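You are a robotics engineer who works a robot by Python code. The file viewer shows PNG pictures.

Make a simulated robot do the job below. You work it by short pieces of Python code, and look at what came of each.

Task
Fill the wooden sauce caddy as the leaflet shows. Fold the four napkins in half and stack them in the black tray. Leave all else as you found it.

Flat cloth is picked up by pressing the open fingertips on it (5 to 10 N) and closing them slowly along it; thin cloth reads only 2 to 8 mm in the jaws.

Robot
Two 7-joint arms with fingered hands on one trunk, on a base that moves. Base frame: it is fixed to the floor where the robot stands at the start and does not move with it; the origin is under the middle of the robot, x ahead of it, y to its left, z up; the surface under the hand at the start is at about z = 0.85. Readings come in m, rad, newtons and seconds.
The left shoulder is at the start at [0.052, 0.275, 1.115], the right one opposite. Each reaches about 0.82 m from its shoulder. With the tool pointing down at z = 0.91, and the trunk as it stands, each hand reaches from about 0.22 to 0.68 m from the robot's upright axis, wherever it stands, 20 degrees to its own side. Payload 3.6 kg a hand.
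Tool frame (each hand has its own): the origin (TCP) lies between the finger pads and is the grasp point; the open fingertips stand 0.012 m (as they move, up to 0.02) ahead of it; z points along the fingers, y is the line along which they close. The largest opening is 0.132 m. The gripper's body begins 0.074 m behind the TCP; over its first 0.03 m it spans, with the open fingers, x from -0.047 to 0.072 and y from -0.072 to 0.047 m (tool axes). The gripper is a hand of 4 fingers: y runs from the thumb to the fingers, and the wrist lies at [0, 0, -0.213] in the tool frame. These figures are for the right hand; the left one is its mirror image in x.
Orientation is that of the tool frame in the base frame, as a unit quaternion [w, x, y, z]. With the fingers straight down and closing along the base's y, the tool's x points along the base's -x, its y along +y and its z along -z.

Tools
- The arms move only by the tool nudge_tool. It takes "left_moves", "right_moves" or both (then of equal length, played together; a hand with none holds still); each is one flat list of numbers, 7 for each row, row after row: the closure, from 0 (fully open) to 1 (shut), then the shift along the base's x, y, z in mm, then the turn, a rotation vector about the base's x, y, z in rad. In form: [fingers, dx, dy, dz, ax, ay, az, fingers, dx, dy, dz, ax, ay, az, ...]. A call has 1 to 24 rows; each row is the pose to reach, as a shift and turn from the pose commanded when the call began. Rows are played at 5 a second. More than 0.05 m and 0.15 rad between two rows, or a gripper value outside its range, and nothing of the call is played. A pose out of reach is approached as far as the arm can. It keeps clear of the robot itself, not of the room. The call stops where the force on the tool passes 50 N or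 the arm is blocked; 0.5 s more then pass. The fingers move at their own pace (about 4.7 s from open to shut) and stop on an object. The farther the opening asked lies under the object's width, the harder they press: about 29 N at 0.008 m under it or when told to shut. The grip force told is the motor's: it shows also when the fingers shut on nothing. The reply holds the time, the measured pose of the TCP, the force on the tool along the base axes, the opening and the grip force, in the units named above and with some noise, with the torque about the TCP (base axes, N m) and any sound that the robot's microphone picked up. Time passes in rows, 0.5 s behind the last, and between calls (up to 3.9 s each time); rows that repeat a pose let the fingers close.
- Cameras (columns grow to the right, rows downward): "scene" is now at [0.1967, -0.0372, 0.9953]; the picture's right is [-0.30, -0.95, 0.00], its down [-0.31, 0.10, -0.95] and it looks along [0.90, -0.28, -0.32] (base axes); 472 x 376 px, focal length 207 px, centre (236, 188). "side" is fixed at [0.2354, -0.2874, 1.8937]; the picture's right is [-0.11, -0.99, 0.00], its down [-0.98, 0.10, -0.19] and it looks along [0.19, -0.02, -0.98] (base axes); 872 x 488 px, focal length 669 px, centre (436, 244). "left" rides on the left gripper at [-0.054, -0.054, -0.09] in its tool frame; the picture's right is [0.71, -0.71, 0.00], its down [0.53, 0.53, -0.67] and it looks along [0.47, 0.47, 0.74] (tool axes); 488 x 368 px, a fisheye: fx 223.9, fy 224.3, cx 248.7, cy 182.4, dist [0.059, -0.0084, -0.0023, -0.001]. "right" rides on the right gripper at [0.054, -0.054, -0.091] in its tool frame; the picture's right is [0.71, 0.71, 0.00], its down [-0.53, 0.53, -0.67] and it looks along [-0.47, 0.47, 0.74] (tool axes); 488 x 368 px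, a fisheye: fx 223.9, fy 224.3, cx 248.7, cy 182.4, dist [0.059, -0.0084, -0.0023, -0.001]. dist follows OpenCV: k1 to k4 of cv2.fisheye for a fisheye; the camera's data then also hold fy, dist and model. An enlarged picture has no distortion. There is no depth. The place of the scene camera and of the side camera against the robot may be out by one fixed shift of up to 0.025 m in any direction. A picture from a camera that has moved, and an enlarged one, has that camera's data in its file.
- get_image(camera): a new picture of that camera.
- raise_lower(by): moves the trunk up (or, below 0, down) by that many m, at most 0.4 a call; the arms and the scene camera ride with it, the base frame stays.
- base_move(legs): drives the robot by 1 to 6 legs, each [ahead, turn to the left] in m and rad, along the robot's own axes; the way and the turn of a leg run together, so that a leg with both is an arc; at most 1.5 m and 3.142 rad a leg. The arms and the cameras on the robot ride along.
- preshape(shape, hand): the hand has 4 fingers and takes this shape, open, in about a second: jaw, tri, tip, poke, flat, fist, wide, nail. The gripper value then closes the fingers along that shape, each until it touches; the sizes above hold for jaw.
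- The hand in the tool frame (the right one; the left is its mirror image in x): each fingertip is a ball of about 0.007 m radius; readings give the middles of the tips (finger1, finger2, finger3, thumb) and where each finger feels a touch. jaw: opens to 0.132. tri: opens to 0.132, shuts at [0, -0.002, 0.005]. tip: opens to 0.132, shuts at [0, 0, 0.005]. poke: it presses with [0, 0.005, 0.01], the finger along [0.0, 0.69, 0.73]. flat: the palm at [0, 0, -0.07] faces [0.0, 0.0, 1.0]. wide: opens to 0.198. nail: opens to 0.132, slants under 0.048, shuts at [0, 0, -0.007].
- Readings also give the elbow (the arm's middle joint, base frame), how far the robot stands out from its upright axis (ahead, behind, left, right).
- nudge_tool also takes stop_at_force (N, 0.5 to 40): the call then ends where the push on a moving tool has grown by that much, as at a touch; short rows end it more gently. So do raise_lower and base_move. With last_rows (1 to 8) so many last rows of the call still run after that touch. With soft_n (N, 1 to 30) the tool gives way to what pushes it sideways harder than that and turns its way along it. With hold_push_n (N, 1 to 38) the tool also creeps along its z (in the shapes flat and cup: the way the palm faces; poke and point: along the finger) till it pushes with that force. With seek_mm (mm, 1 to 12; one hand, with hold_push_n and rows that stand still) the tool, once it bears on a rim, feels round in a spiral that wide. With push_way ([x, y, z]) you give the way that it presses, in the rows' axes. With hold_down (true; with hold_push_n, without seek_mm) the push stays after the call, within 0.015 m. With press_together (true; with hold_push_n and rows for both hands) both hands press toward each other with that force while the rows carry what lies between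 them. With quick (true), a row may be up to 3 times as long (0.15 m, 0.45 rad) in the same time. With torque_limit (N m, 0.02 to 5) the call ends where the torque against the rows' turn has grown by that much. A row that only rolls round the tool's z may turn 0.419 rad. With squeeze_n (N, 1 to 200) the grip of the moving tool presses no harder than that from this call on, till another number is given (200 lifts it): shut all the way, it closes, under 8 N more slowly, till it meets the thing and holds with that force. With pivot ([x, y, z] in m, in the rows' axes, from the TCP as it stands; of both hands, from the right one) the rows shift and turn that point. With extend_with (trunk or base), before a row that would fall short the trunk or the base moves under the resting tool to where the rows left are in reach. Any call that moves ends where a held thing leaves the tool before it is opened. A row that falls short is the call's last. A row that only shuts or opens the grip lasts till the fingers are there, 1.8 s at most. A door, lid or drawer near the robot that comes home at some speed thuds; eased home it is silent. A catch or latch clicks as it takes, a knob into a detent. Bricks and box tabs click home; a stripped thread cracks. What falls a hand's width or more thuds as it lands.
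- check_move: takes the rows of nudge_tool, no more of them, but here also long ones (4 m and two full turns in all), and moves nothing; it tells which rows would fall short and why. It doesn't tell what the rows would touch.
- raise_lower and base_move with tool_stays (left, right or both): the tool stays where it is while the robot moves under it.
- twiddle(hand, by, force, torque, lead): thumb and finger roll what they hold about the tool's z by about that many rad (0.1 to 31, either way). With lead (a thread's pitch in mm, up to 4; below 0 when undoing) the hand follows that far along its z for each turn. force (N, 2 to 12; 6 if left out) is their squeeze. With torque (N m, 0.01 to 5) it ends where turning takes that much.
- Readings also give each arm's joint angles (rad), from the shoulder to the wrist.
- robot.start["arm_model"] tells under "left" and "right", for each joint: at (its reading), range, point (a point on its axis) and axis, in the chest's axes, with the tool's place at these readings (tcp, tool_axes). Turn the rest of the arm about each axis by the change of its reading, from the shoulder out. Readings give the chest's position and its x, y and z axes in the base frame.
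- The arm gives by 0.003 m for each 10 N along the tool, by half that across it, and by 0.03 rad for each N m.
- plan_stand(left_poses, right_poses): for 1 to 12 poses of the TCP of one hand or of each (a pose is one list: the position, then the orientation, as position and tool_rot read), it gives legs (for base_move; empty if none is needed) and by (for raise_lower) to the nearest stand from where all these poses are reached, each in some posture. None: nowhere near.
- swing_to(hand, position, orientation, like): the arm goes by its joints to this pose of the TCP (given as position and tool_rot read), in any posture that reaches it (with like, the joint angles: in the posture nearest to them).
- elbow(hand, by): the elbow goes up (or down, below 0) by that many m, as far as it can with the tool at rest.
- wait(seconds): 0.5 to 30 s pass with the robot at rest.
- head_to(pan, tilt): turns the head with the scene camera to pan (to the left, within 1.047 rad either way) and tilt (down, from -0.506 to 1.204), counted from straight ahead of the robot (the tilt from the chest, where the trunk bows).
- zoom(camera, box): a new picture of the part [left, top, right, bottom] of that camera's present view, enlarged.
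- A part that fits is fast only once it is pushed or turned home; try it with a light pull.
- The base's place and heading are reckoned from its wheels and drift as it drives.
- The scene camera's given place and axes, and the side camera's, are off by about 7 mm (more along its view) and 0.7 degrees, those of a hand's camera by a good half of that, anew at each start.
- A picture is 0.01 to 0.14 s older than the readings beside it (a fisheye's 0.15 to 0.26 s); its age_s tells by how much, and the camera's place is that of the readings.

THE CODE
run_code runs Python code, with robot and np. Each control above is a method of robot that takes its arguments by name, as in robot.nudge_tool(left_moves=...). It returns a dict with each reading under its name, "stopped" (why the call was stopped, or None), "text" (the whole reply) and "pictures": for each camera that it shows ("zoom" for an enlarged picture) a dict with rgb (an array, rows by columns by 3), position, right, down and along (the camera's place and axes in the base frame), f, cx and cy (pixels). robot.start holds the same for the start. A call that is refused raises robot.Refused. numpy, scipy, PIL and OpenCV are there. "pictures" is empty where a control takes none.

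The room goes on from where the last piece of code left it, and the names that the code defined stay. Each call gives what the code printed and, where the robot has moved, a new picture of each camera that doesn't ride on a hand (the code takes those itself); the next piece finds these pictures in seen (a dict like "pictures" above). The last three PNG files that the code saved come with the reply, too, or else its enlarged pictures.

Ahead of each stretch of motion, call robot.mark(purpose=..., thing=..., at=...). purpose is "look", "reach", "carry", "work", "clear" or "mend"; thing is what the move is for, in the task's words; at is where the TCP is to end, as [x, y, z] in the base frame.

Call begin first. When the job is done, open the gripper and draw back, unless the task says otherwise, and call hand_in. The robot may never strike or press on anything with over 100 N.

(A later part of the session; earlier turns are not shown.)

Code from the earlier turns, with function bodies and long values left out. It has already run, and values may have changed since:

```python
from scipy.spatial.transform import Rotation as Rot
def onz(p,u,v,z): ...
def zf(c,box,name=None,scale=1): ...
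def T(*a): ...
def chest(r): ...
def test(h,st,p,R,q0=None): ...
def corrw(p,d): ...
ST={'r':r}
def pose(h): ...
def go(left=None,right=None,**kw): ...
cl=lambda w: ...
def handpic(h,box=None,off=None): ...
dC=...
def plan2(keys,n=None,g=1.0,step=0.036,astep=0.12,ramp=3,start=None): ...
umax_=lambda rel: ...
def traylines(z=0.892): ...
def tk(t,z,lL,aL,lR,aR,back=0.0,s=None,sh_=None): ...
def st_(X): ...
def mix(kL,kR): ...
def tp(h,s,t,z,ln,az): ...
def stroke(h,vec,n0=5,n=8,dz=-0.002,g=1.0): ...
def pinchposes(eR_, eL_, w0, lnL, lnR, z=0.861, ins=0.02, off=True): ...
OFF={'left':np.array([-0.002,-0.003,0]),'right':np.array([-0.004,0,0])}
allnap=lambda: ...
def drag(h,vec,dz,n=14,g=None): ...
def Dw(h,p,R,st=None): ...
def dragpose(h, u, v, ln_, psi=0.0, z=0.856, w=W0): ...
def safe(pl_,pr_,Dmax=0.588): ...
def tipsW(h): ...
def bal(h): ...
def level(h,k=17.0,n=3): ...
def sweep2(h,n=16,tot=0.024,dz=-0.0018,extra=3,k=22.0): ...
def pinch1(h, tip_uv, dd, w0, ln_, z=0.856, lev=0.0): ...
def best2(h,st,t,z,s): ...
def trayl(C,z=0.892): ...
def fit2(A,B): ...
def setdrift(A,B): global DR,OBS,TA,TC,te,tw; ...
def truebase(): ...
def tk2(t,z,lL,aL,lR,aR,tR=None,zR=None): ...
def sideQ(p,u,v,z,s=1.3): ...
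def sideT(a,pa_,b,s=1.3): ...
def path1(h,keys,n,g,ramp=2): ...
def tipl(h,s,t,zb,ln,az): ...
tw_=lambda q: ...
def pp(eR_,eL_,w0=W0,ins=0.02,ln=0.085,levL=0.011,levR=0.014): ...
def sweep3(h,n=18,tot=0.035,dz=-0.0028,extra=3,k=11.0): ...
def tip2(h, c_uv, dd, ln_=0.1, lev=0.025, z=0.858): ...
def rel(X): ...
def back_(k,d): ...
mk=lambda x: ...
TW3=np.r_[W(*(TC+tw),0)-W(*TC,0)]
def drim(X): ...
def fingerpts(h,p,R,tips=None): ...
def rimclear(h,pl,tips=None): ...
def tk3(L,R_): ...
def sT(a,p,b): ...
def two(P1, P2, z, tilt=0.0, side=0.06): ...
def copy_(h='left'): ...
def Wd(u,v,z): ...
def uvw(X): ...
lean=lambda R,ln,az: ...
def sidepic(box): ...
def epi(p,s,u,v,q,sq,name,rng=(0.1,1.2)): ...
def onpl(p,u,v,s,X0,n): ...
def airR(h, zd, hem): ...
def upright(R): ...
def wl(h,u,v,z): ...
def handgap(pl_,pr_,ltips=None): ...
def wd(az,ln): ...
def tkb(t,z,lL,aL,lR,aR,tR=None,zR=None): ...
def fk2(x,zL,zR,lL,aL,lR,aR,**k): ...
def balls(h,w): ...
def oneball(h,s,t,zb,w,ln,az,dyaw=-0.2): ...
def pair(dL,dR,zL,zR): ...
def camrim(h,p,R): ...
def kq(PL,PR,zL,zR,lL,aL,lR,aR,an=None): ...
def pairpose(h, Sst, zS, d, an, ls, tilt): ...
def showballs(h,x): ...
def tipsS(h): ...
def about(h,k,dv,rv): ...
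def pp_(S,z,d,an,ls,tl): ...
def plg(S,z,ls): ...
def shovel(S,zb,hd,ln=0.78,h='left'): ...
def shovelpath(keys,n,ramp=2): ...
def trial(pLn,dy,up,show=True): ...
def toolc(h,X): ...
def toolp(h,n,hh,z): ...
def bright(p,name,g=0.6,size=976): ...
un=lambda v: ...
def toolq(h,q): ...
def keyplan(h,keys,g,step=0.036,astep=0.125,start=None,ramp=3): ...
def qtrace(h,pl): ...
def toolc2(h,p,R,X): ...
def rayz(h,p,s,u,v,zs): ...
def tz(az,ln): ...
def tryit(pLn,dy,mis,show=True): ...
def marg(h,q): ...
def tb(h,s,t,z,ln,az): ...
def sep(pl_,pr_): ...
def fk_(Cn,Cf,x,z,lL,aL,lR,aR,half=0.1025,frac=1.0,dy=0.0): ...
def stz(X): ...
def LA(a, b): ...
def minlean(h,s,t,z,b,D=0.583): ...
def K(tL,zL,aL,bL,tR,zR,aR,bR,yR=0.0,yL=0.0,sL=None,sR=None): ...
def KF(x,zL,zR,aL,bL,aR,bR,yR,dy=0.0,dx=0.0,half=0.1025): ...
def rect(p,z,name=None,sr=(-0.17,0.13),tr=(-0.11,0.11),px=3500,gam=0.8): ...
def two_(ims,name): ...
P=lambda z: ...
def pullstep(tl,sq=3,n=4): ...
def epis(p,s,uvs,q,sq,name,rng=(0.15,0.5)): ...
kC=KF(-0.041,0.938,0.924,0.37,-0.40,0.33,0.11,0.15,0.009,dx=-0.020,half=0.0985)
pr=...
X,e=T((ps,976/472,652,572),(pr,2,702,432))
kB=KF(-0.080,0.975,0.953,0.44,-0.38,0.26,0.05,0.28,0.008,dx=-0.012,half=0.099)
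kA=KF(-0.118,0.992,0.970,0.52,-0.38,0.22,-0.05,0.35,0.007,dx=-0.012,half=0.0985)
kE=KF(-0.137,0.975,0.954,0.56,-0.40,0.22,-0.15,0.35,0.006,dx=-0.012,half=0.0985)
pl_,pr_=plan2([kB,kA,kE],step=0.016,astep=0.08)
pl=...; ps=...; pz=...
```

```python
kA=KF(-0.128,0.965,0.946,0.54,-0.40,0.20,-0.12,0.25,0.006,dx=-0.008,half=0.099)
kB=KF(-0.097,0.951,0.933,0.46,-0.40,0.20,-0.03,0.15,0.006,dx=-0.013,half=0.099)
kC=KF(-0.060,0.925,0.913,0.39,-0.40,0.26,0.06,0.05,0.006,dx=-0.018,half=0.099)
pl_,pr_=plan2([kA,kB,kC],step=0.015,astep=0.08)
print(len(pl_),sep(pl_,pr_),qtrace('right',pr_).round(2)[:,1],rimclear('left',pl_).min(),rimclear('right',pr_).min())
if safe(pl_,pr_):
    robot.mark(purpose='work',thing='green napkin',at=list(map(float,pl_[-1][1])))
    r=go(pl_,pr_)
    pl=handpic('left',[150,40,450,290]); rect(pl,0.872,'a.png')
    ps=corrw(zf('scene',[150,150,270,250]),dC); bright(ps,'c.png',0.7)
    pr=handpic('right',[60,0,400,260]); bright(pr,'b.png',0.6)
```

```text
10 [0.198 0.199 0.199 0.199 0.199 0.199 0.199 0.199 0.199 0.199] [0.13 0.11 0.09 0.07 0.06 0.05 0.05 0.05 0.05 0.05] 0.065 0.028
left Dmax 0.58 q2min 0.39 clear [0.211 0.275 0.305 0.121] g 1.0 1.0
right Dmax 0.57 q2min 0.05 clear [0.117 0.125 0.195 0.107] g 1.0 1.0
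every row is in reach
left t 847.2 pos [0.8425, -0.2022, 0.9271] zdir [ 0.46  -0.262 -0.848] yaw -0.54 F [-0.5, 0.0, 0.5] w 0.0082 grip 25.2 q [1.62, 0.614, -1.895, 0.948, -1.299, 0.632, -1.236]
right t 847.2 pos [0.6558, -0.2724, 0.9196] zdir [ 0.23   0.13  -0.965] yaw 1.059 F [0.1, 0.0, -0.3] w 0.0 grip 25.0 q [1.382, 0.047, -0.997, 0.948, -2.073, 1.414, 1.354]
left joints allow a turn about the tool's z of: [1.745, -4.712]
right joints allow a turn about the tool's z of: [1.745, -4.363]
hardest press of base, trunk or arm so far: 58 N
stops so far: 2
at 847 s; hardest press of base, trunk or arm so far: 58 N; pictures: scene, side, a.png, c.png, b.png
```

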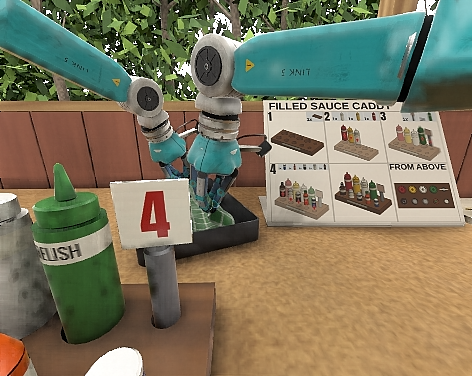

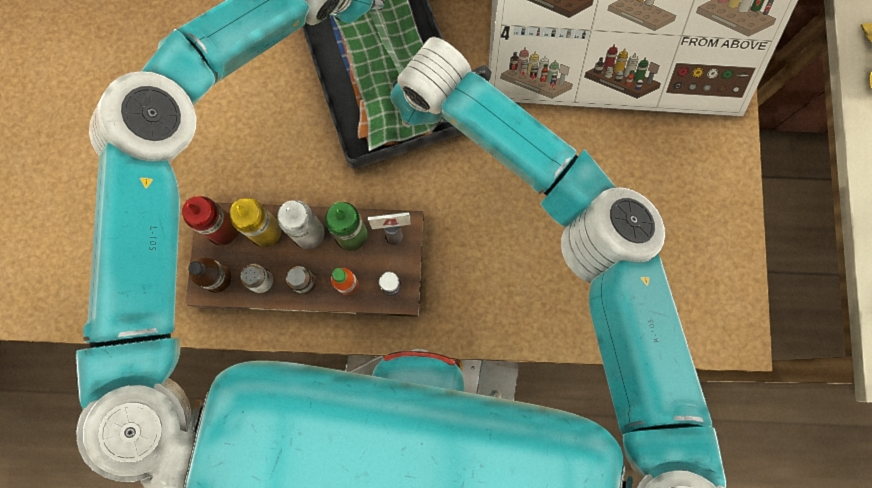

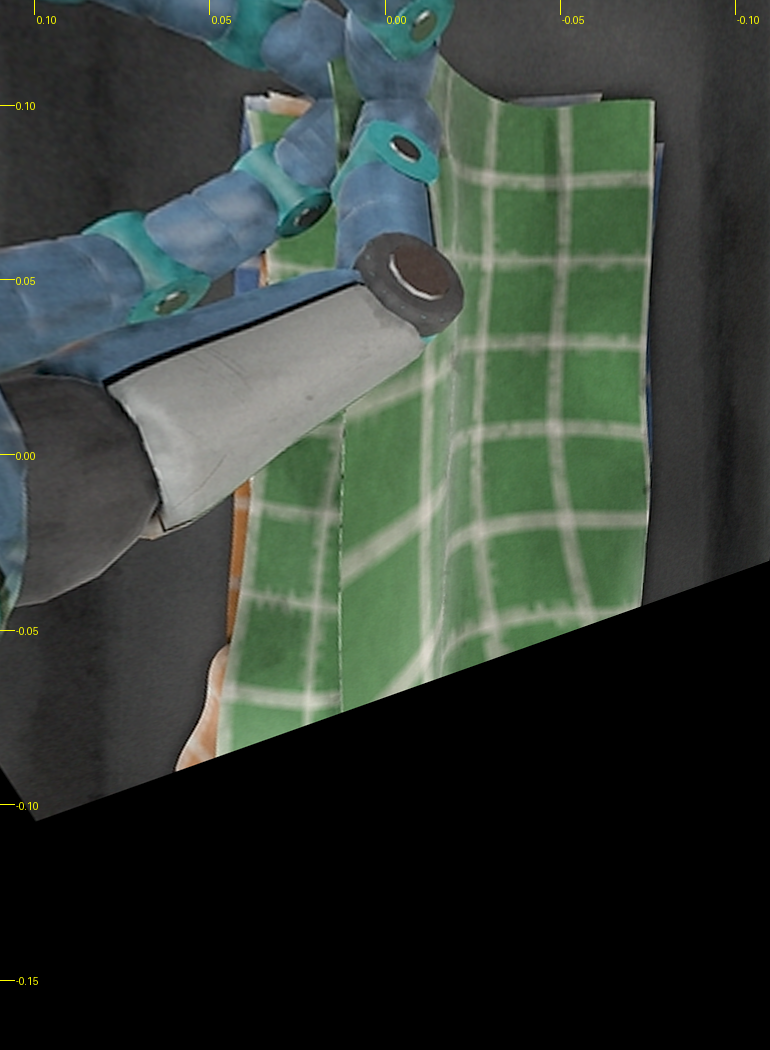

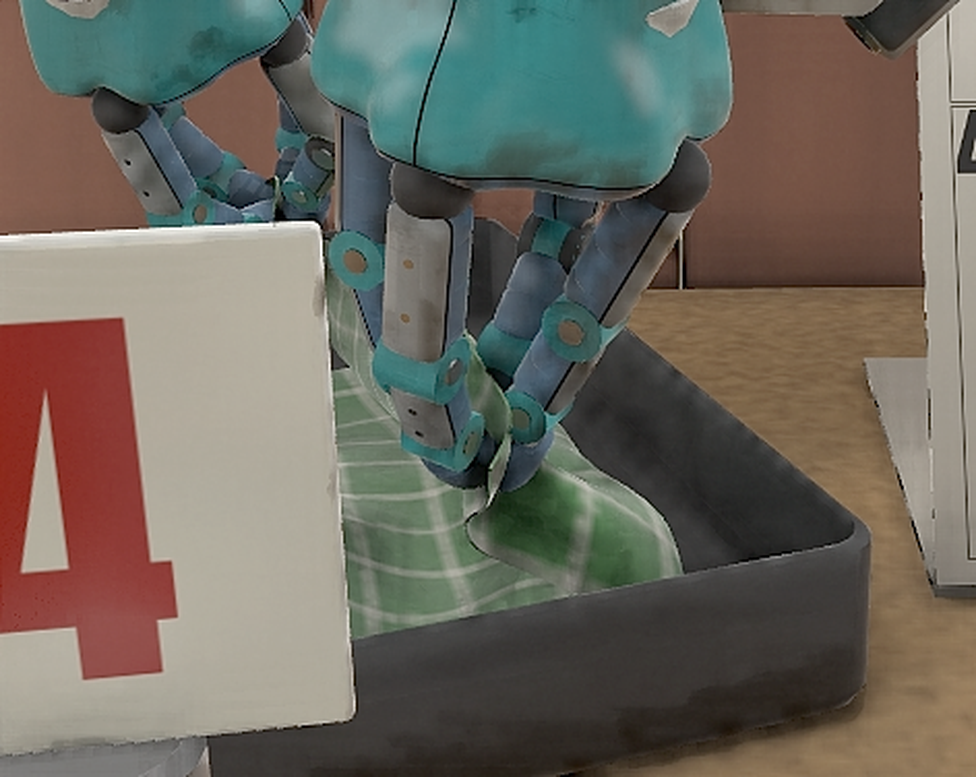

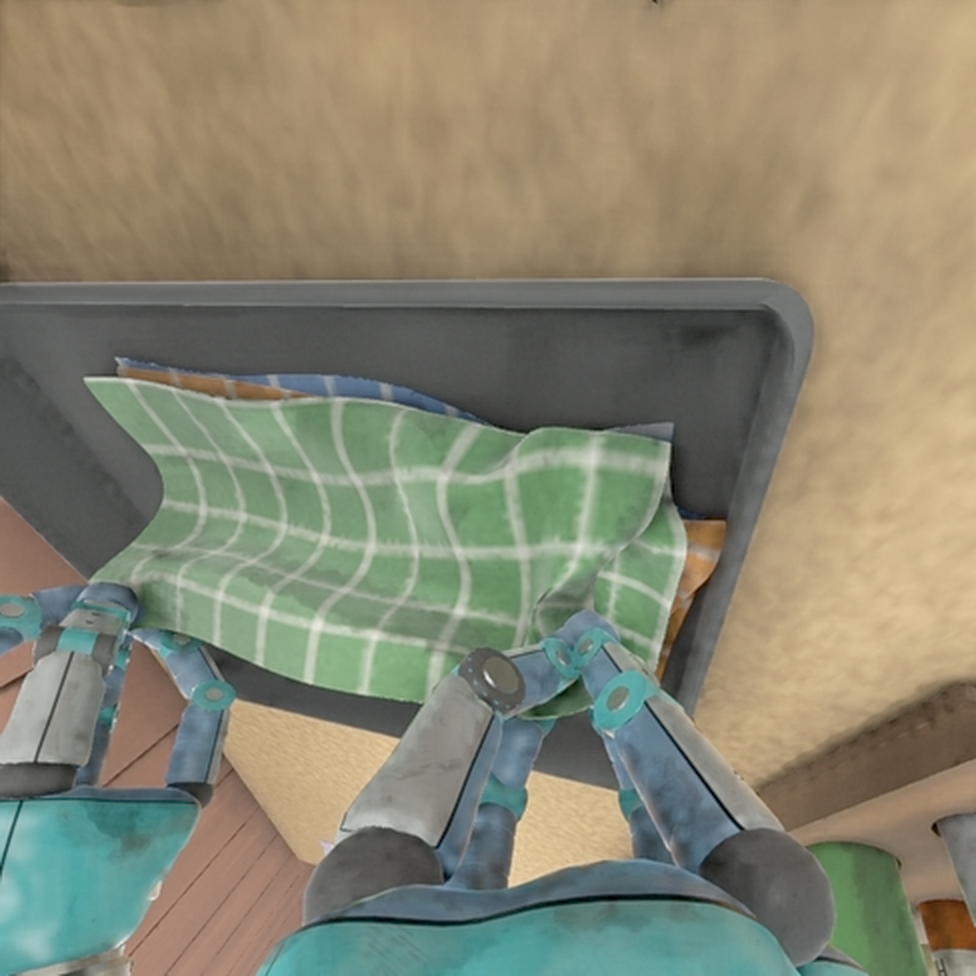

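```python
kD1=KF(-0.038,0.908,0.906,0.34,-0.41,0.30,0.10,0.02,0.007,dx=-0.018,half=0.099)
kD=KF(-0.021,0.890,0.899,0.31,-0.42,0.34,0.14,0.0,0.008,dx=-0.020,half=0.099)
pl_,pr_=plan2([kD1,kD],step=0.012,astep=0.08)
print(stz(kD[0]+OFF['left']),stz(kD[2]+OFF['right']))
print(len(pl_),sep(pl_,pr_),qtrace('right',pr_).round(2)[:,1],rimclear('left',pl_).min(),rimclear('right',pr_).min())
if safe(pl_,pr_):
    robot.mark(purpose='work',thing='green napkin',at=list(map(float,pl_[-1][1])))
    r=go(pl_,pr_)
    pl=handpic('left',[150,40,450,290]); rect(pl,0.872,'a.png')
    ps=corrw(zf('scene',[150,150,270,250]),dC); bright(ps,'c.png',0.7)
    pr=handpic('right',[60,0,400,260]); bright(pr,'b.png',0.6)
```

```text
[0.084 0.03  0.893] [-0.117  0.017  0.906]
7 [0.2   0.199 0.199 0.199 0.199 0.199 0.199] [0.04 0.03 0.03 0.02 0.02 0.02 0.02] 0.021 0.016
left Dmax 0.563 q2min 0.62 clear [0.204 0.267 0.295 0.099] g 1.0 1.0
right Dmax 0.561 q2min 0.02 clear [0.094 0.102 0.17  0.079] g 1.0 1.0
every row is in reach
left t 849.1 pos [0.8351, -0.1649, 0.893] zdir [ 0.401 -0.301 -0.865] yaw -0.555 F [-1.1, -0.1, 0.6] w 0.0082 grip 25.2 q [1.52, 0.693, -1.827, 0.965, -1.234, 0.623, -1.382]
right t 849.1 pos [0.6494, -0.2362, 0.905] zdir [ 0.284  0.225 -0.932] yaw 1.012 F [0.3, 0.2, -0.5] w 0.0 grip 25.0 q [1.325, 0.021, -1.002, 1.005, -2.126, 1.304, 1.457]
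left joints allow a turn about the tool's z of: [1.571, -4.887]
right joints allow a turn about the tool's z of: [1.571, -4.538]
hardest press of base, trunk or arm so far: 58 N
stops so far: 2
at 849 s; hardest press of base, trunk or arm so far: 58 N; pictures: scene, side, a.png, c.png, b.png
```

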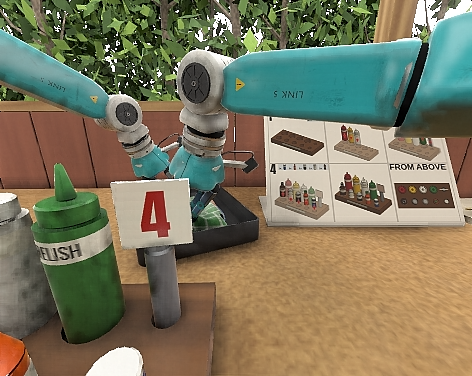

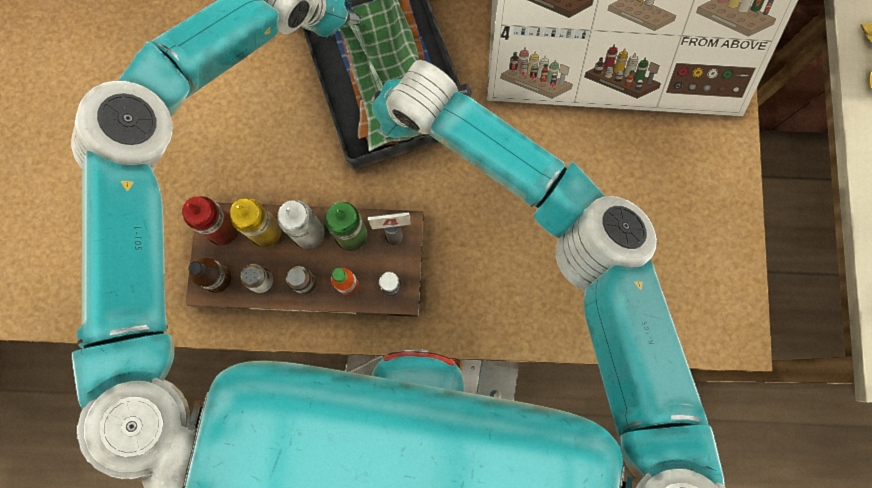

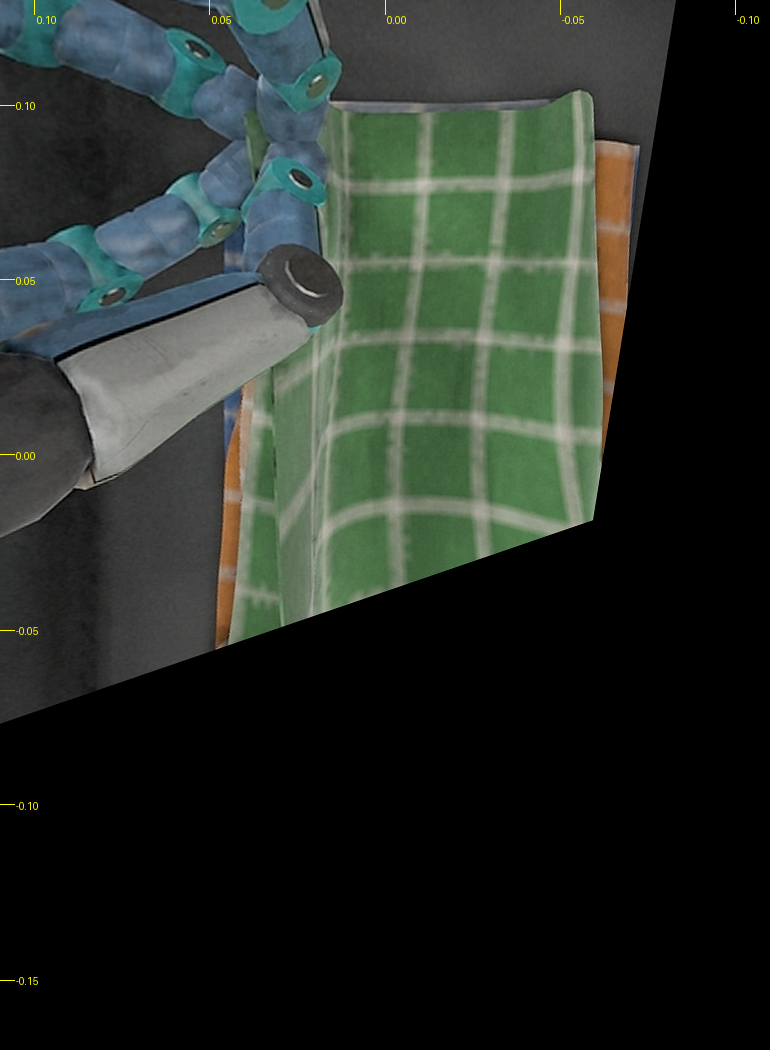

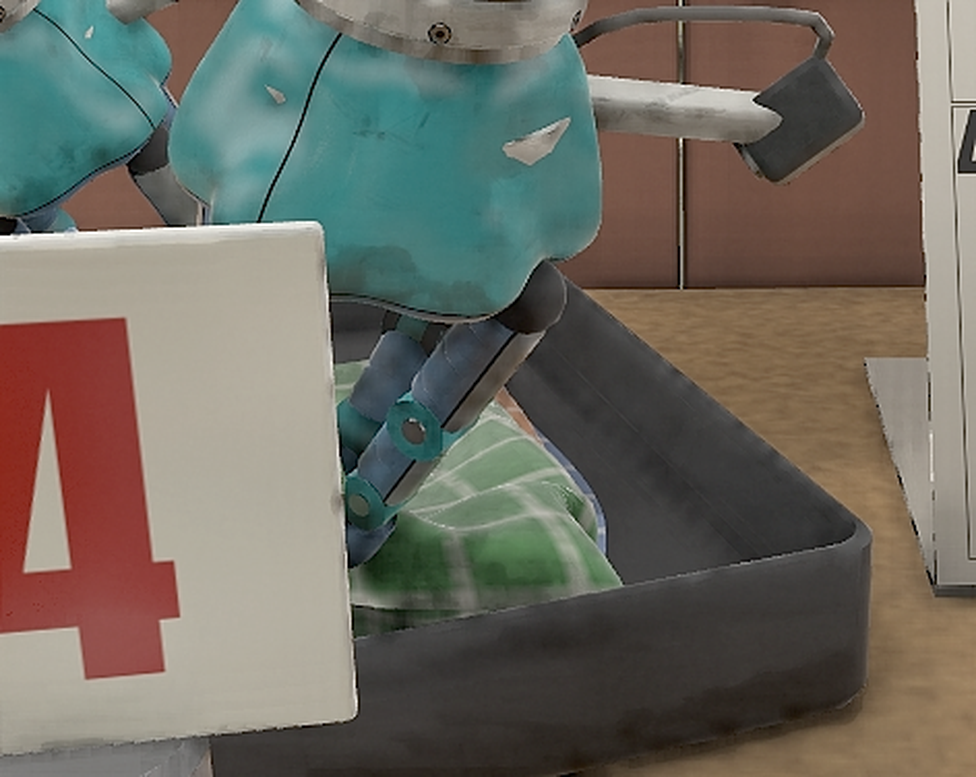

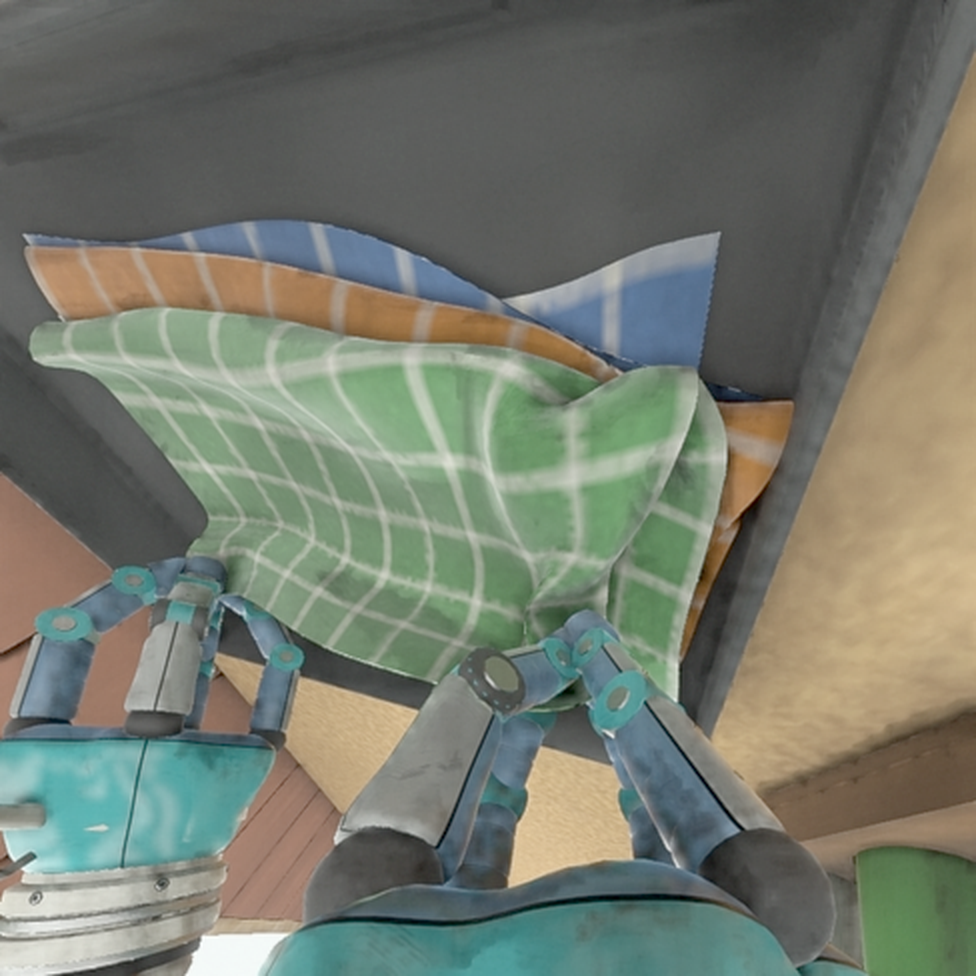

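```python
kD=KF(-0.029,0.885,0.897,0.31,-0.42,0.34,0.15,0.0,0.008,dx=-0.014,half=0.0995)
pl_,pr_=plan2([kD],n=3)
pl_+=[(cl(0.020),)+pl_[-1][1:]]*5; pr_+=[(cl(0.020),)+pr_[-1][1:]]*5
print(len(pl_),sep(pl_,pr_),qtrace('right',pr_).round(2)[:,1],rimclear('left',pl_).min(),rimclear('right',pr_).min())
if safe(pl_,pr_):
    robot.mark(purpose='work',thing='green napkin',at=list(map(float,pl_[-1][1])))
    r=go(pl_,pr_)
    print(r['right_fingertips'],r['left_fingertips'])
    pl=handpic('left',[150,40,450,290]); bright(pl,'a.png',0.6)
    ps=corrw(zf('scene',[150,150,270,250]),dC); bright(ps,'c.png',0.7)
    pr=handpic('right',[60,0,400,260]); bright(pr,'b.png',0.6)
```

```text
8 [0.199 0.199 0.2   0.2   0.2   0.2   0.2   0.2  ] [0.02 0.02 0.02 0.02 0.02 0.02 0.02 0.02] 0.023 0.014
left Dmax 0.568 q2min 0.65 clear [0.204 0.267 0.296 0.094] g 1.0 0.85
right Dmax 0.554 q2min 0.02 clear [0.093 0.102 0.171 0.078] g 1.0 0.85
every row is in reach
left t 851.3 pos [0.8374, -0.171, 0.8877] zdir [ 0.399 -0.301 -0.866] yaw -0.557 F [-0.6, 0.3, 0.2] w 0.0203 grip 0.0 q [1.506, 0.66, -1.817, 0.92, -1.225, 0.632, -1.401]
right t 851.3 pos [0.6488, -0.2386, 0.9046] zdir [ 0.276  0.234 -0.932] yaw 1.011 F [-0.4, 0.2, -0.3] w 0.0218 grip 0.1 q [1.318, 0.028, -0.997, 1.011, -2.115, 1.302, 1.452]
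left joints allow a turn about the tool's z of: [1.571, -4.887]
right joints allow a turn about the tool's z of: [1.571, -4.538]
hardest press of base, trunk or arm so far: 58 N
stops so far: 2
[[0.0165, 0.0004, 0.0055], [-0.0002, 0.0165, 0.0046], [-0.0174, -0.0003, 0.0057], [-0.0002, -0.0169, 0.0048]] [[-0.0167, 0.0005, 0.0042], [0.0002, 0.0173, 0.005], [0.0168, 0.0004, 0.0054], [0.0, -0.0167, 0.0052]]
at 851 s; hardest press of base, trunk or arm so far: 58 N; pictures: scene, side, a.png, c.png, b.png
```

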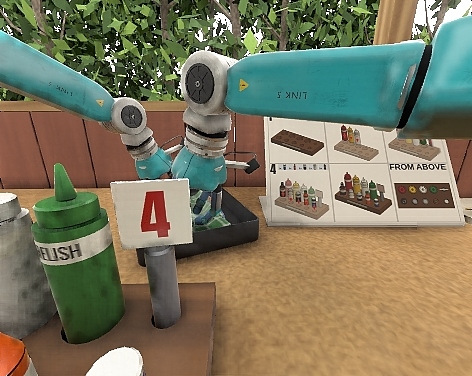

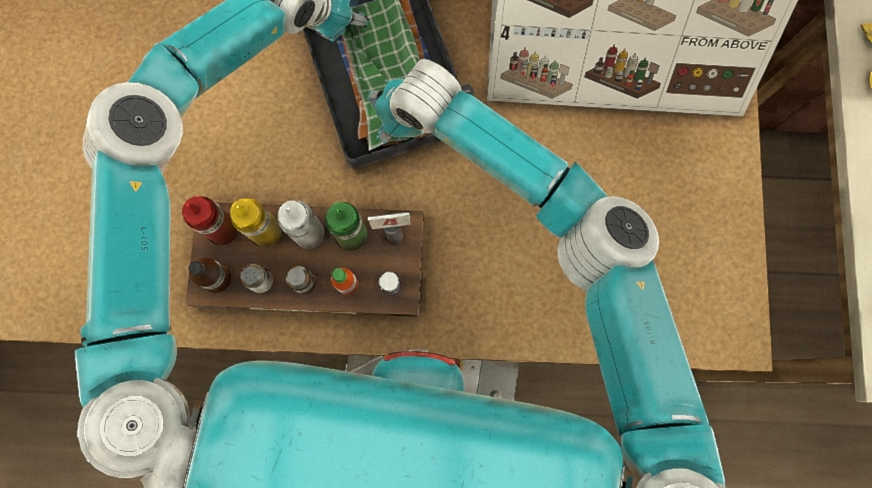

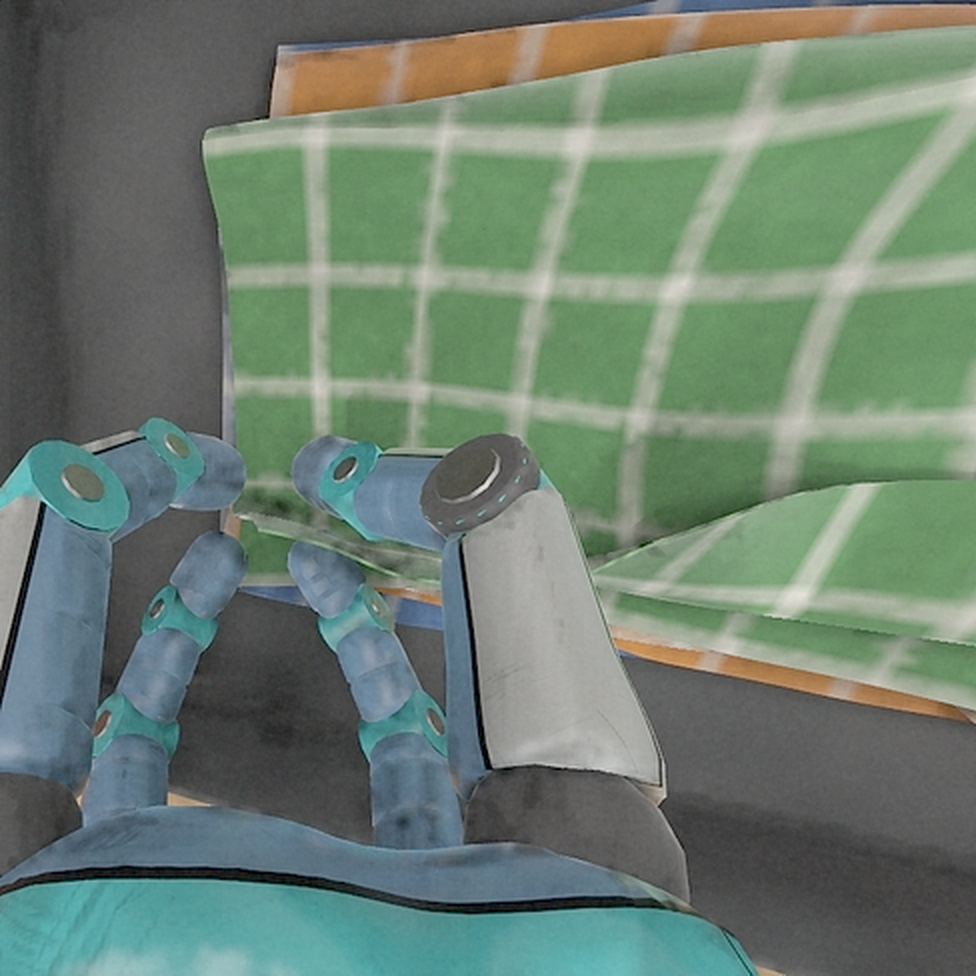

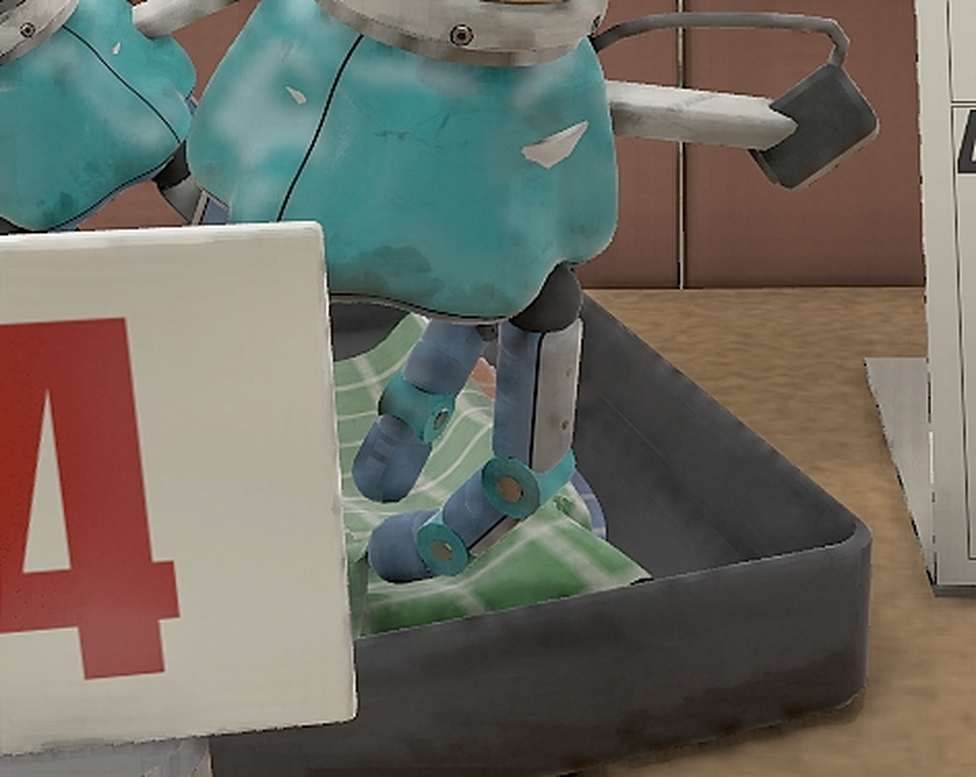

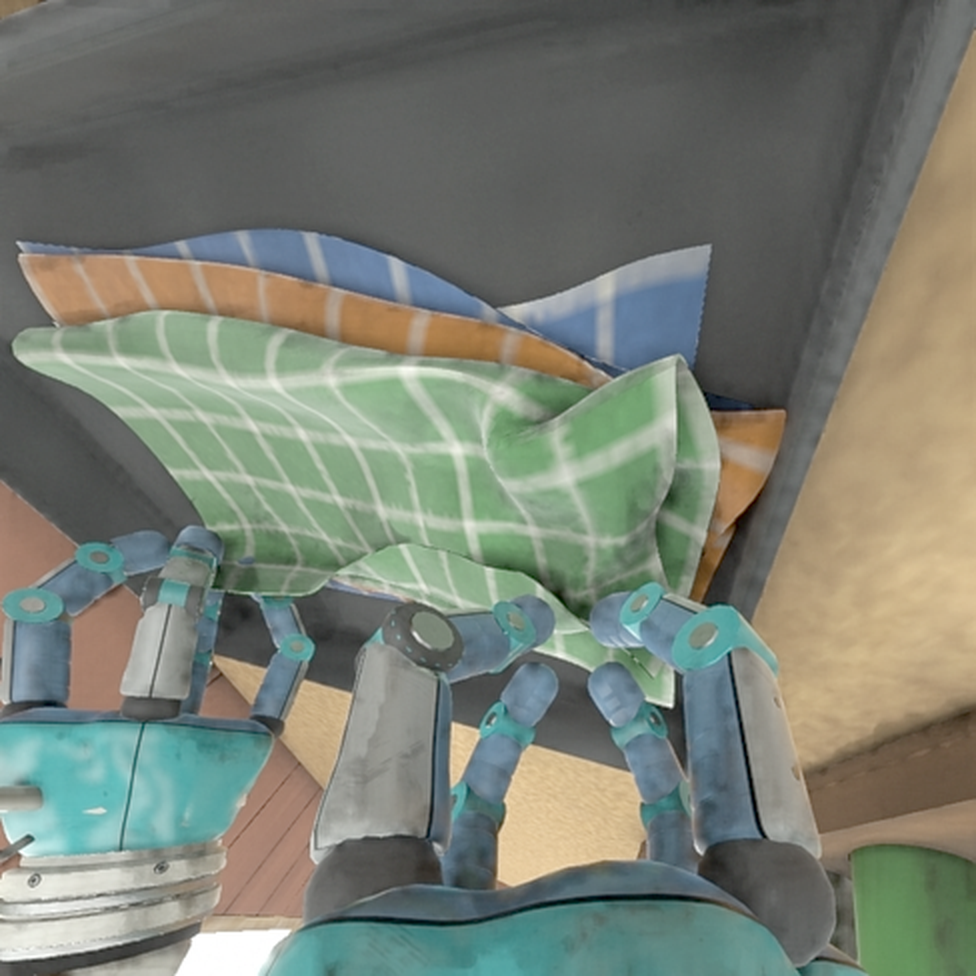

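```python
pl=handpic('left',[220,90,440,260]); bright(pl,'a.png',0.6)
pz=sidepic([310,0,470,160]); bright(pz,'c.png',0.8,1300)
pr=handpic('right',[110,90,320,220]); bright(pr,'b.png',0.6)
```

```text
at 851 s; hardest press of base, trunk or arm so far: 58 N; pictures: a.png, c.png, b.png
```

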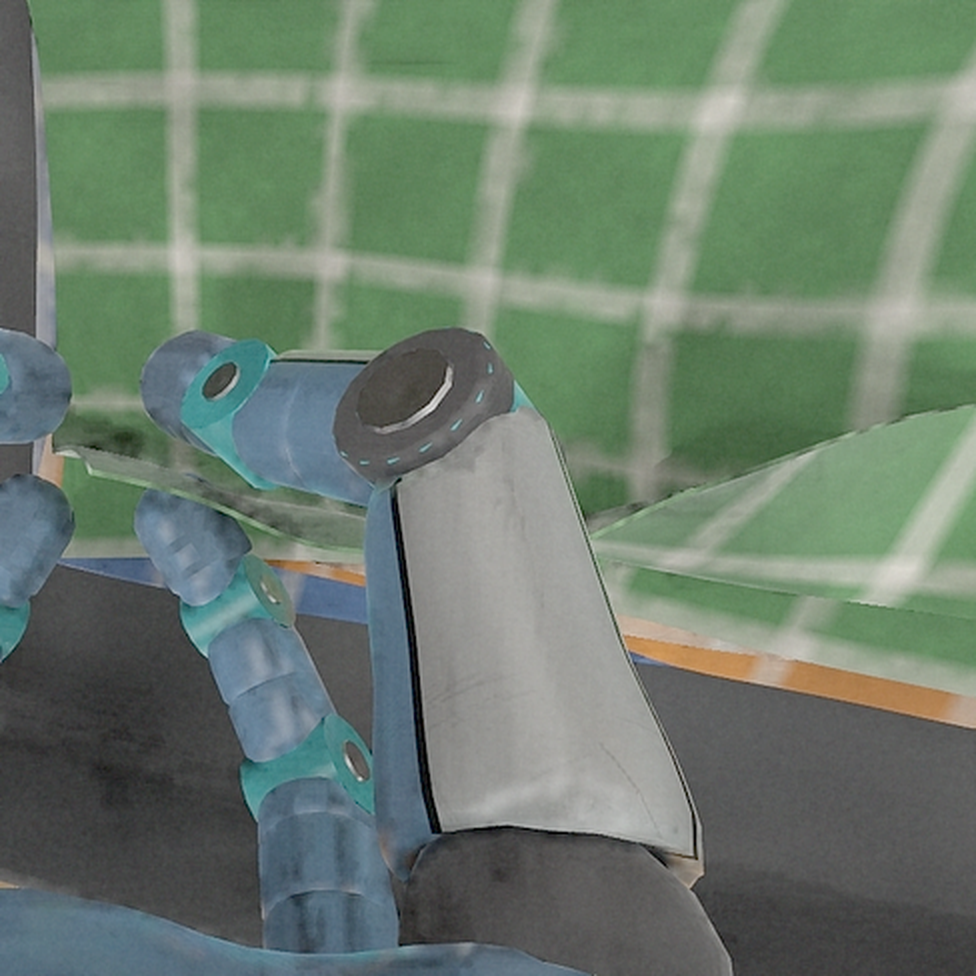

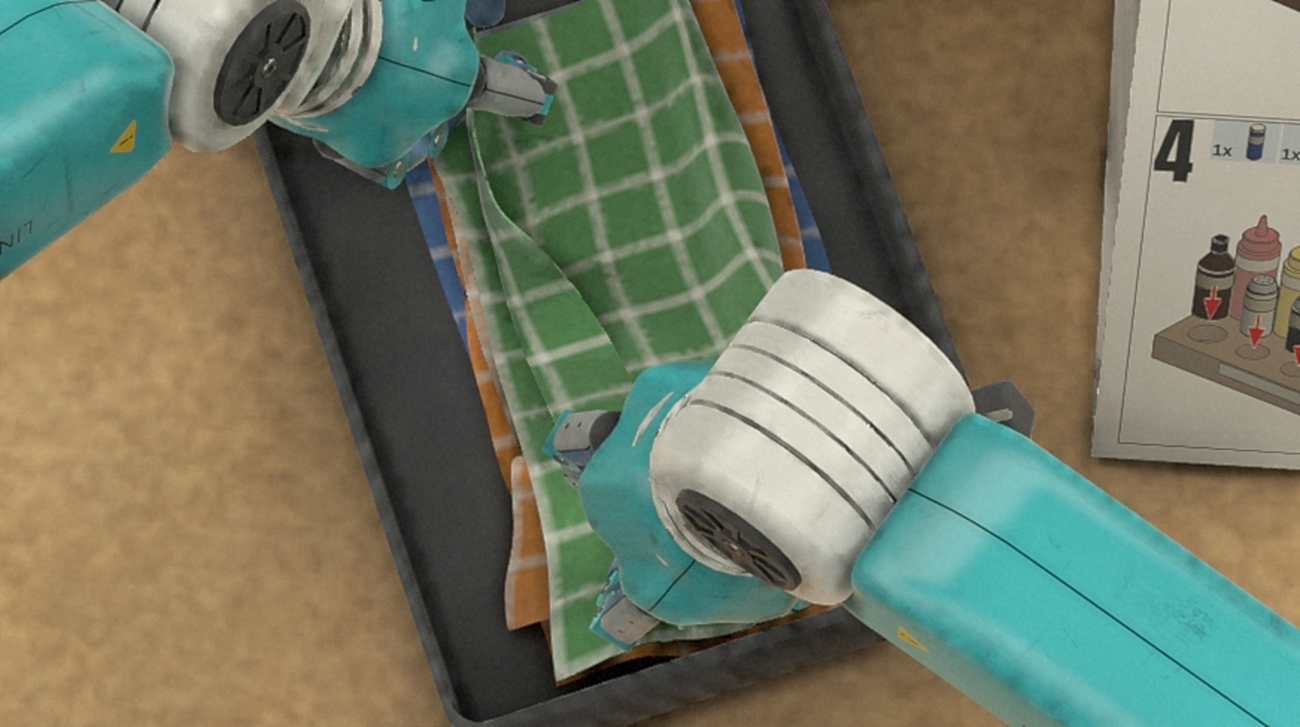

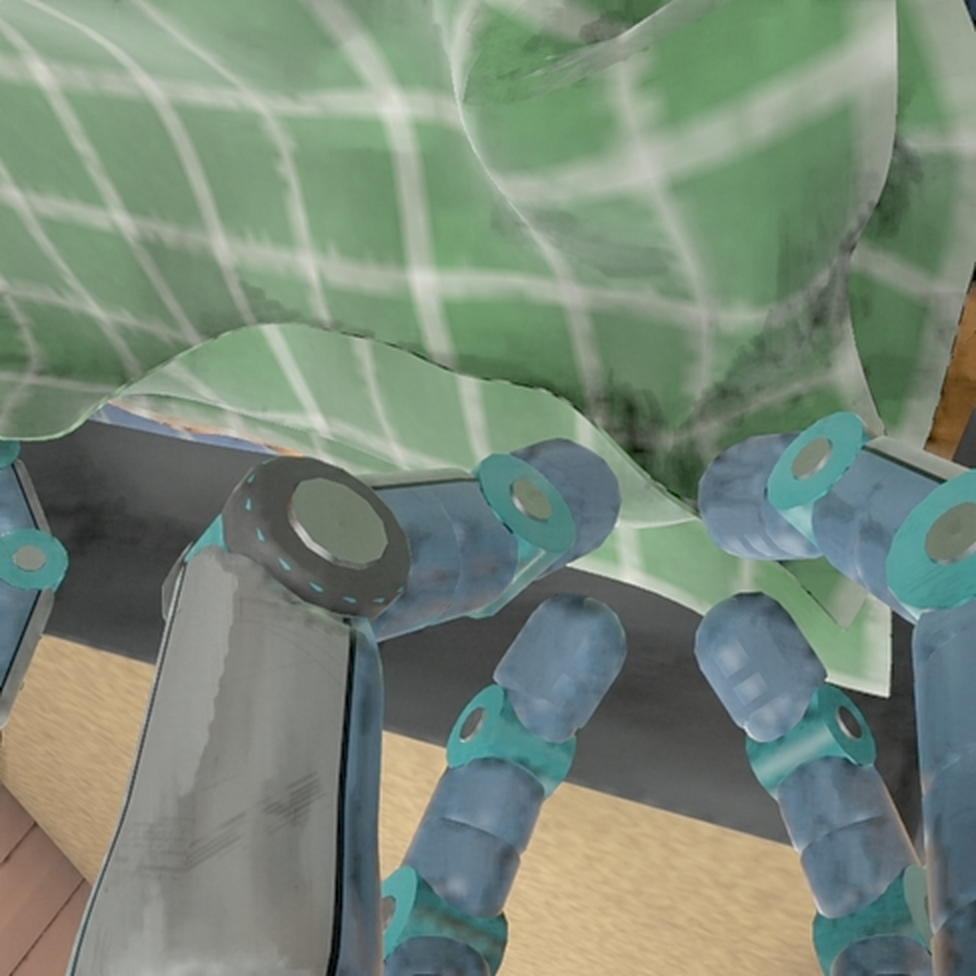

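```python
s13=1300/872
for a in((810,455),(972,410),(700,492)):
    for b in((180,360),(265,325),(360,340),(462,375),(130,390)):
        X,e=T((pl,2,*a),(pr,2,*b)); 
        if e[0]<2.5: print(a,b,stz(X),e)
for a in((570,280),(603,332),(533,240)):
    for b in((180,360),(265,325),(360,340),(462,375),(575,410)):
        X,e=T((pz,s13,*a),(pr,2,*b)); 
        if e[0]<3: print('side',a,b,stz(X),e)
print('near top corner',stz(onz(pr,848/2,628/2,0.875)),'near bottom',stz(onz(pr,890/2,695/2,0.87)))
print([stz(x) for x in np.array(fingerpts('left',*pose('left')))[::7]]); print([stz(x) for x in np.array(fingerpts('right',*pose('right')))[::7]])
print('crease',stz(onz(pz,530/s13,365/s13,0.876)),stz(onz(pz,505/s13,305/s13,0.874)))
```

```text
(810, 455) (180, 360) [-0.009  0.014  0.87 ] [1.4 1.4]
(810, 455) (265, 325) [-0.016  0.016  0.854] [0.9 0.9]
(810, 455) (130, 390) [-0.005  0.014  0.879] [2.4 2.4]
(972, 410) (180, 360) [-0.019  0.007  0.878] [1.9 1.9]
(972, 410) (265, 325) [-0.027  0.008  0.864] [1.5 1.5]
(700, 492) (180, 360) [-0.     0.021  0.863] [0.5 0.5]
(700, 492) (265, 325) [-0.007  0.024  0.846] [0.2 0.2]
(700, 492) (130, 390) [0.003 0.02  0.874] [1.7 1.7]
side (603, 332) (180, 360) [-0.028  0.006  0.882] [2.6 2.6]
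side (603, 332) (265, 325) [-0.025  0.008  0.866] [2.9 2.9]
near top corner [-0.138  0.046  0.875] near bottom [-0.147  0.07   0.87 ]
[array([0.095, 0.011, 0.892]), array([0.098, 0.032, 0.882]), array([0.076, 0.031, 0.875]), array([0.073, 0.009, 0.884])]
[array([-0.127,  0.005,  0.894]), array([-0.127,  0.028,  0.898]), array([-0.104,  0.027,  0.905]), array([-0.105,  0.003,  0.902])]
crease [-0.031  0.035  0.876] [-0.006  0.036  0.874]
at 851 s; hardest press of base, trunk or arm so far: 58 N; pictures: none, as the robot has not moved
```

```python
def ftip(h,k,s,t,z,a,b,y=0.0,w=0.02):
    # pose with fingertip k at (s,t,z)
    p,R=tp(h,s,t,z,*LA(a,b)); R=R*Rot.from_rotvec([0,0,-y]); return p-R.apply(balls(h,w)[k]),R
for (s,t,z) in((0.062,0.027,0.879),(0.02,0.031,0.88),(-0.02,0.034,0.883),(-0.05,0.042,0.887)):
    for a,b in((0.35,-0.2),(0.35,0.0),(0.25,0.0),(0.2,0.1),(0.4,0.1)):
        p,R=ftip('left',3,s,t,z,a,b); q,e,er=test('left',chest(ST['r']),p,R,np.array(ST['r']['left_joint angles']))
        print(s,a,b,round(Dw('left',p,R),3),q.round(2),round(e,3),[round(float((p+R.apply(x))[2]),3) for x in balls('left',0.02)],rimclear('left',[(0,p,R)]))
```

```text
0.062 0.35 -0.2 0.562 [ 1.61  0.6  -1.98  0.96 -1.32  0.75 -1.17] 0.0 [0.887, 0.883, 0.874, 0.879] [0.015]
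0.062 0.35 0.0 0.584 [ 1.61  0.44 -2.01  0.72 -1.29  0.98 -1.23] 0.0 [0.887, 0.887, 0.879, 0.879] [0.023]
0.062 0.25 0.0 0.599 [ 1.55  0.36 -1.92  0.46 -1.19  1.11 -1.45] 0.0 [0.885, 0.885, 0.879, 0.879] [0.025]
0.062 0.2 0.1 0.62 [ 1.51  0.22 -1.9   0.19 -1.2   1.26 -1.57] 0.011 [0.884, 0.886, 0.881, 0.879] [0.03]
0.062 0.4 0.1 0.589 [ 1.62  0.36 -2.06  0.65 -1.32  1.05 -1.21] 0.0 [0.888, 0.891, 0.881, 0.879] [0.027]
0.02 0.35 -0.2 0.525 [ 1.7   0.66 -2.08  1.23 -1.44  0.68 -0.9 ] 0.0 [0.888, 0.884, 0.875, 0.88] [0.012]
0.02 0.35 0.0 0.548 [ 1.71  0.53 -2.08  1.06 -1.36  0.91 -0.98] 0.0 [0.888, 0.888, 0.88, 0.88] [0.021]
0.02 0.25 0.0 0.564 [ 1.66  0.52 -2.    0.93 -1.26  1.   -1.15] 0.0 [0.886, 0.886, 0.88, 0.88] [0.022]
0.02 0.2 0.1 0.585 [ 1.62  0.4  -1.98  0.7  -1.2   1.17 -1.28] 0.0 [0.885, 0.887, 0.882, 0.88] [0.026]
0.02 0.4 0.1 0.555 [ 1.72  0.45 -2.13  1.01 -1.38  0.99 -0.95] 0.0 [0.889, 0.892, 0.882, 0.88] [0.025]
-0.02 0.35 -0.2 0.492 [ 1.79  0.68 -2.16  1.43 -1.55  0.64 -0.67] 0.0 [0.891, 0.887, 0.878, 0.883] [0.01]
-0.02 0.35 0.0 0.516 [ 1.79  0.56 -2.14  1.29 -1.43  0.87 -0.79] 0.0 [0.891, 0.891, 0.883, 0.883] [0.02]
-0.02 0.25 0.0 0.531 [ 1.74  0.57 -2.06  1.19 -1.32  0.94 -0.96] 0.0 [0.889, 0.889, 0.883, 0.883] [0.021]
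-0.02 0.2 0.1 0.552 [ 1.71  0.5  -2.03  1.03 -1.24  1.1  -1.07] 0.0 [0.888, 0.89, 0.885, 0.883] [0.025]
-0.02 0.4 0.1 0.524 [ 1.81  0.48 -2.17  1.23 -1.43  0.96 -0.76] 0.0 [0.892, 0.895, 0.885, 0.883] [0.023]
-0.05 0.35 -0.2 0.463 [ 1.85  0.69 -2.21  1.59 -1.65  0.62 -0.49] 0.0 [0.895, 0.891, 0.882, 0.887] [0.008]
-0.05 0.35 0.0 0.488 [ 1.85  0.59 -2.17  1.45 -1.48  0.85 -0.65] 0.0 [0.895, 0.895, 0.887, 0.887] [0.015]
-0.05 0.25 0.0 0.503 [ 1.8   0.61 -2.1   1.37 -1.36  0.9  -0.82] 0.0 [0.893, 0.893, 0.887, 0.887] [0.016]
-0.05 0.2 0.1 0.525 [ 1.77  0.55 -2.06  1.23 -1.27  1.05 -0.93] 0.0 [0.892, 0.894, 0.889, 0.887] [0.019]
-0.05 0.4 0.1 0.497 [ 1.87  0.51 -2.19  1.4  -1.47  0.94 -0.63] 0.0 [0.896, 0.899, 0.889, 0.887] [0.018]
at 851 s; hardest press of base, trunk or arm so far: 58 N; pictures: none, as the robot has not moved
```

```python
g=cl(0.02)
kl=[ftip('left',3,0.069,0.021,0.881,0.33,-0.27),ftip('left',3,0.055,0.029,0.879,0.35,-0.06),ftip('left',3,0.018,0.032,0.880,0.32,0.05)]
pl_=keyplan('left',kl,g,step=0.008,astep=0.07)
pR,RR_=pose('right')
kr=[(pR+[0,0,0.035]-TW3*0.004,RR_),tb('right',-0.165,-0.045,1.0,*LA(0.35,0.2))]
pr_=keyplan('right',kr,g,step=0.02)
print(len(pl_),len(pr_)); n=max(len(pl_),len(pr_)); pl_+=[pl_[-1]]*(n-len(pl_)); pr_+=[pr_[-1]]*(n-len(pr_))
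print(handgap(pl_,pr_).min(),rimclear('left',pl_).min(),rimclear('right',pr_).min(),np.min([[(p+R.apply(x))[2] for x in balls('left',0.02)] for _,p,R in pl_],0))
if safe(pl_,pr_):
    robot.mark(purpose='mend',thing='green napkin',at=list(map(float,pl_[-1][1])))
    r=go(pl_,pr_)
    pl=handpic('left',[150,40,450,290]); bright(pl,'a.png',0.6)
    pz=sidepic([310,0,470,160]); bright(pz,'c.png',0.8,1300)
    pr=handpic('right',[80,60,320,260]); bright(pr,'b.png',0.6)
```

```text
13 10
0.062 0.019 0.017 [0.8871 0.8821 0.8745 0.879 ]
left Dmax 0.57 q2min 0.49 clear [0.183 0.216 0.271 0.095] g 0.85 0.85
right Dmax 0.553 q2min 0.03 clear [0.098 0.097 0.172 0.083] g 0.85 0.85
every row is in reach
left t 854.2 pos [0.7783, -0.1675, 0.8891] zdir [ 0.29   0.141 -0.947] yaw -0.467 F [-0.3, 0.2, 0.4] w 0.0203 grip 0.1 q [1.691, 0.499, -2.047, 0.995, -1.346, 1.0, -1.031]
right t 854.2 pos [0.6181, -0.3123, 1.006] zdir [ 0.272  0.286 -0.919] yaw 1.046 F [-0.5, 0.0, -0.5] w 0.0218 grip 0.0 q [1.318, 0.33, -0.864, 1.445, -1.97, 1.51, 1.506]
left joints allow a turn about the tool's z of: [1.92, -4.189]
right joints allow a turn about the tool's z of: [1.92, -4.538]
hardest press of base, trunk or arm so far: 58 N
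stops so far: 2
at 854 s; hardest press of base, trunk or arm so far: 58 N; pictures: scene, side, a.png, c.png, b.png
```

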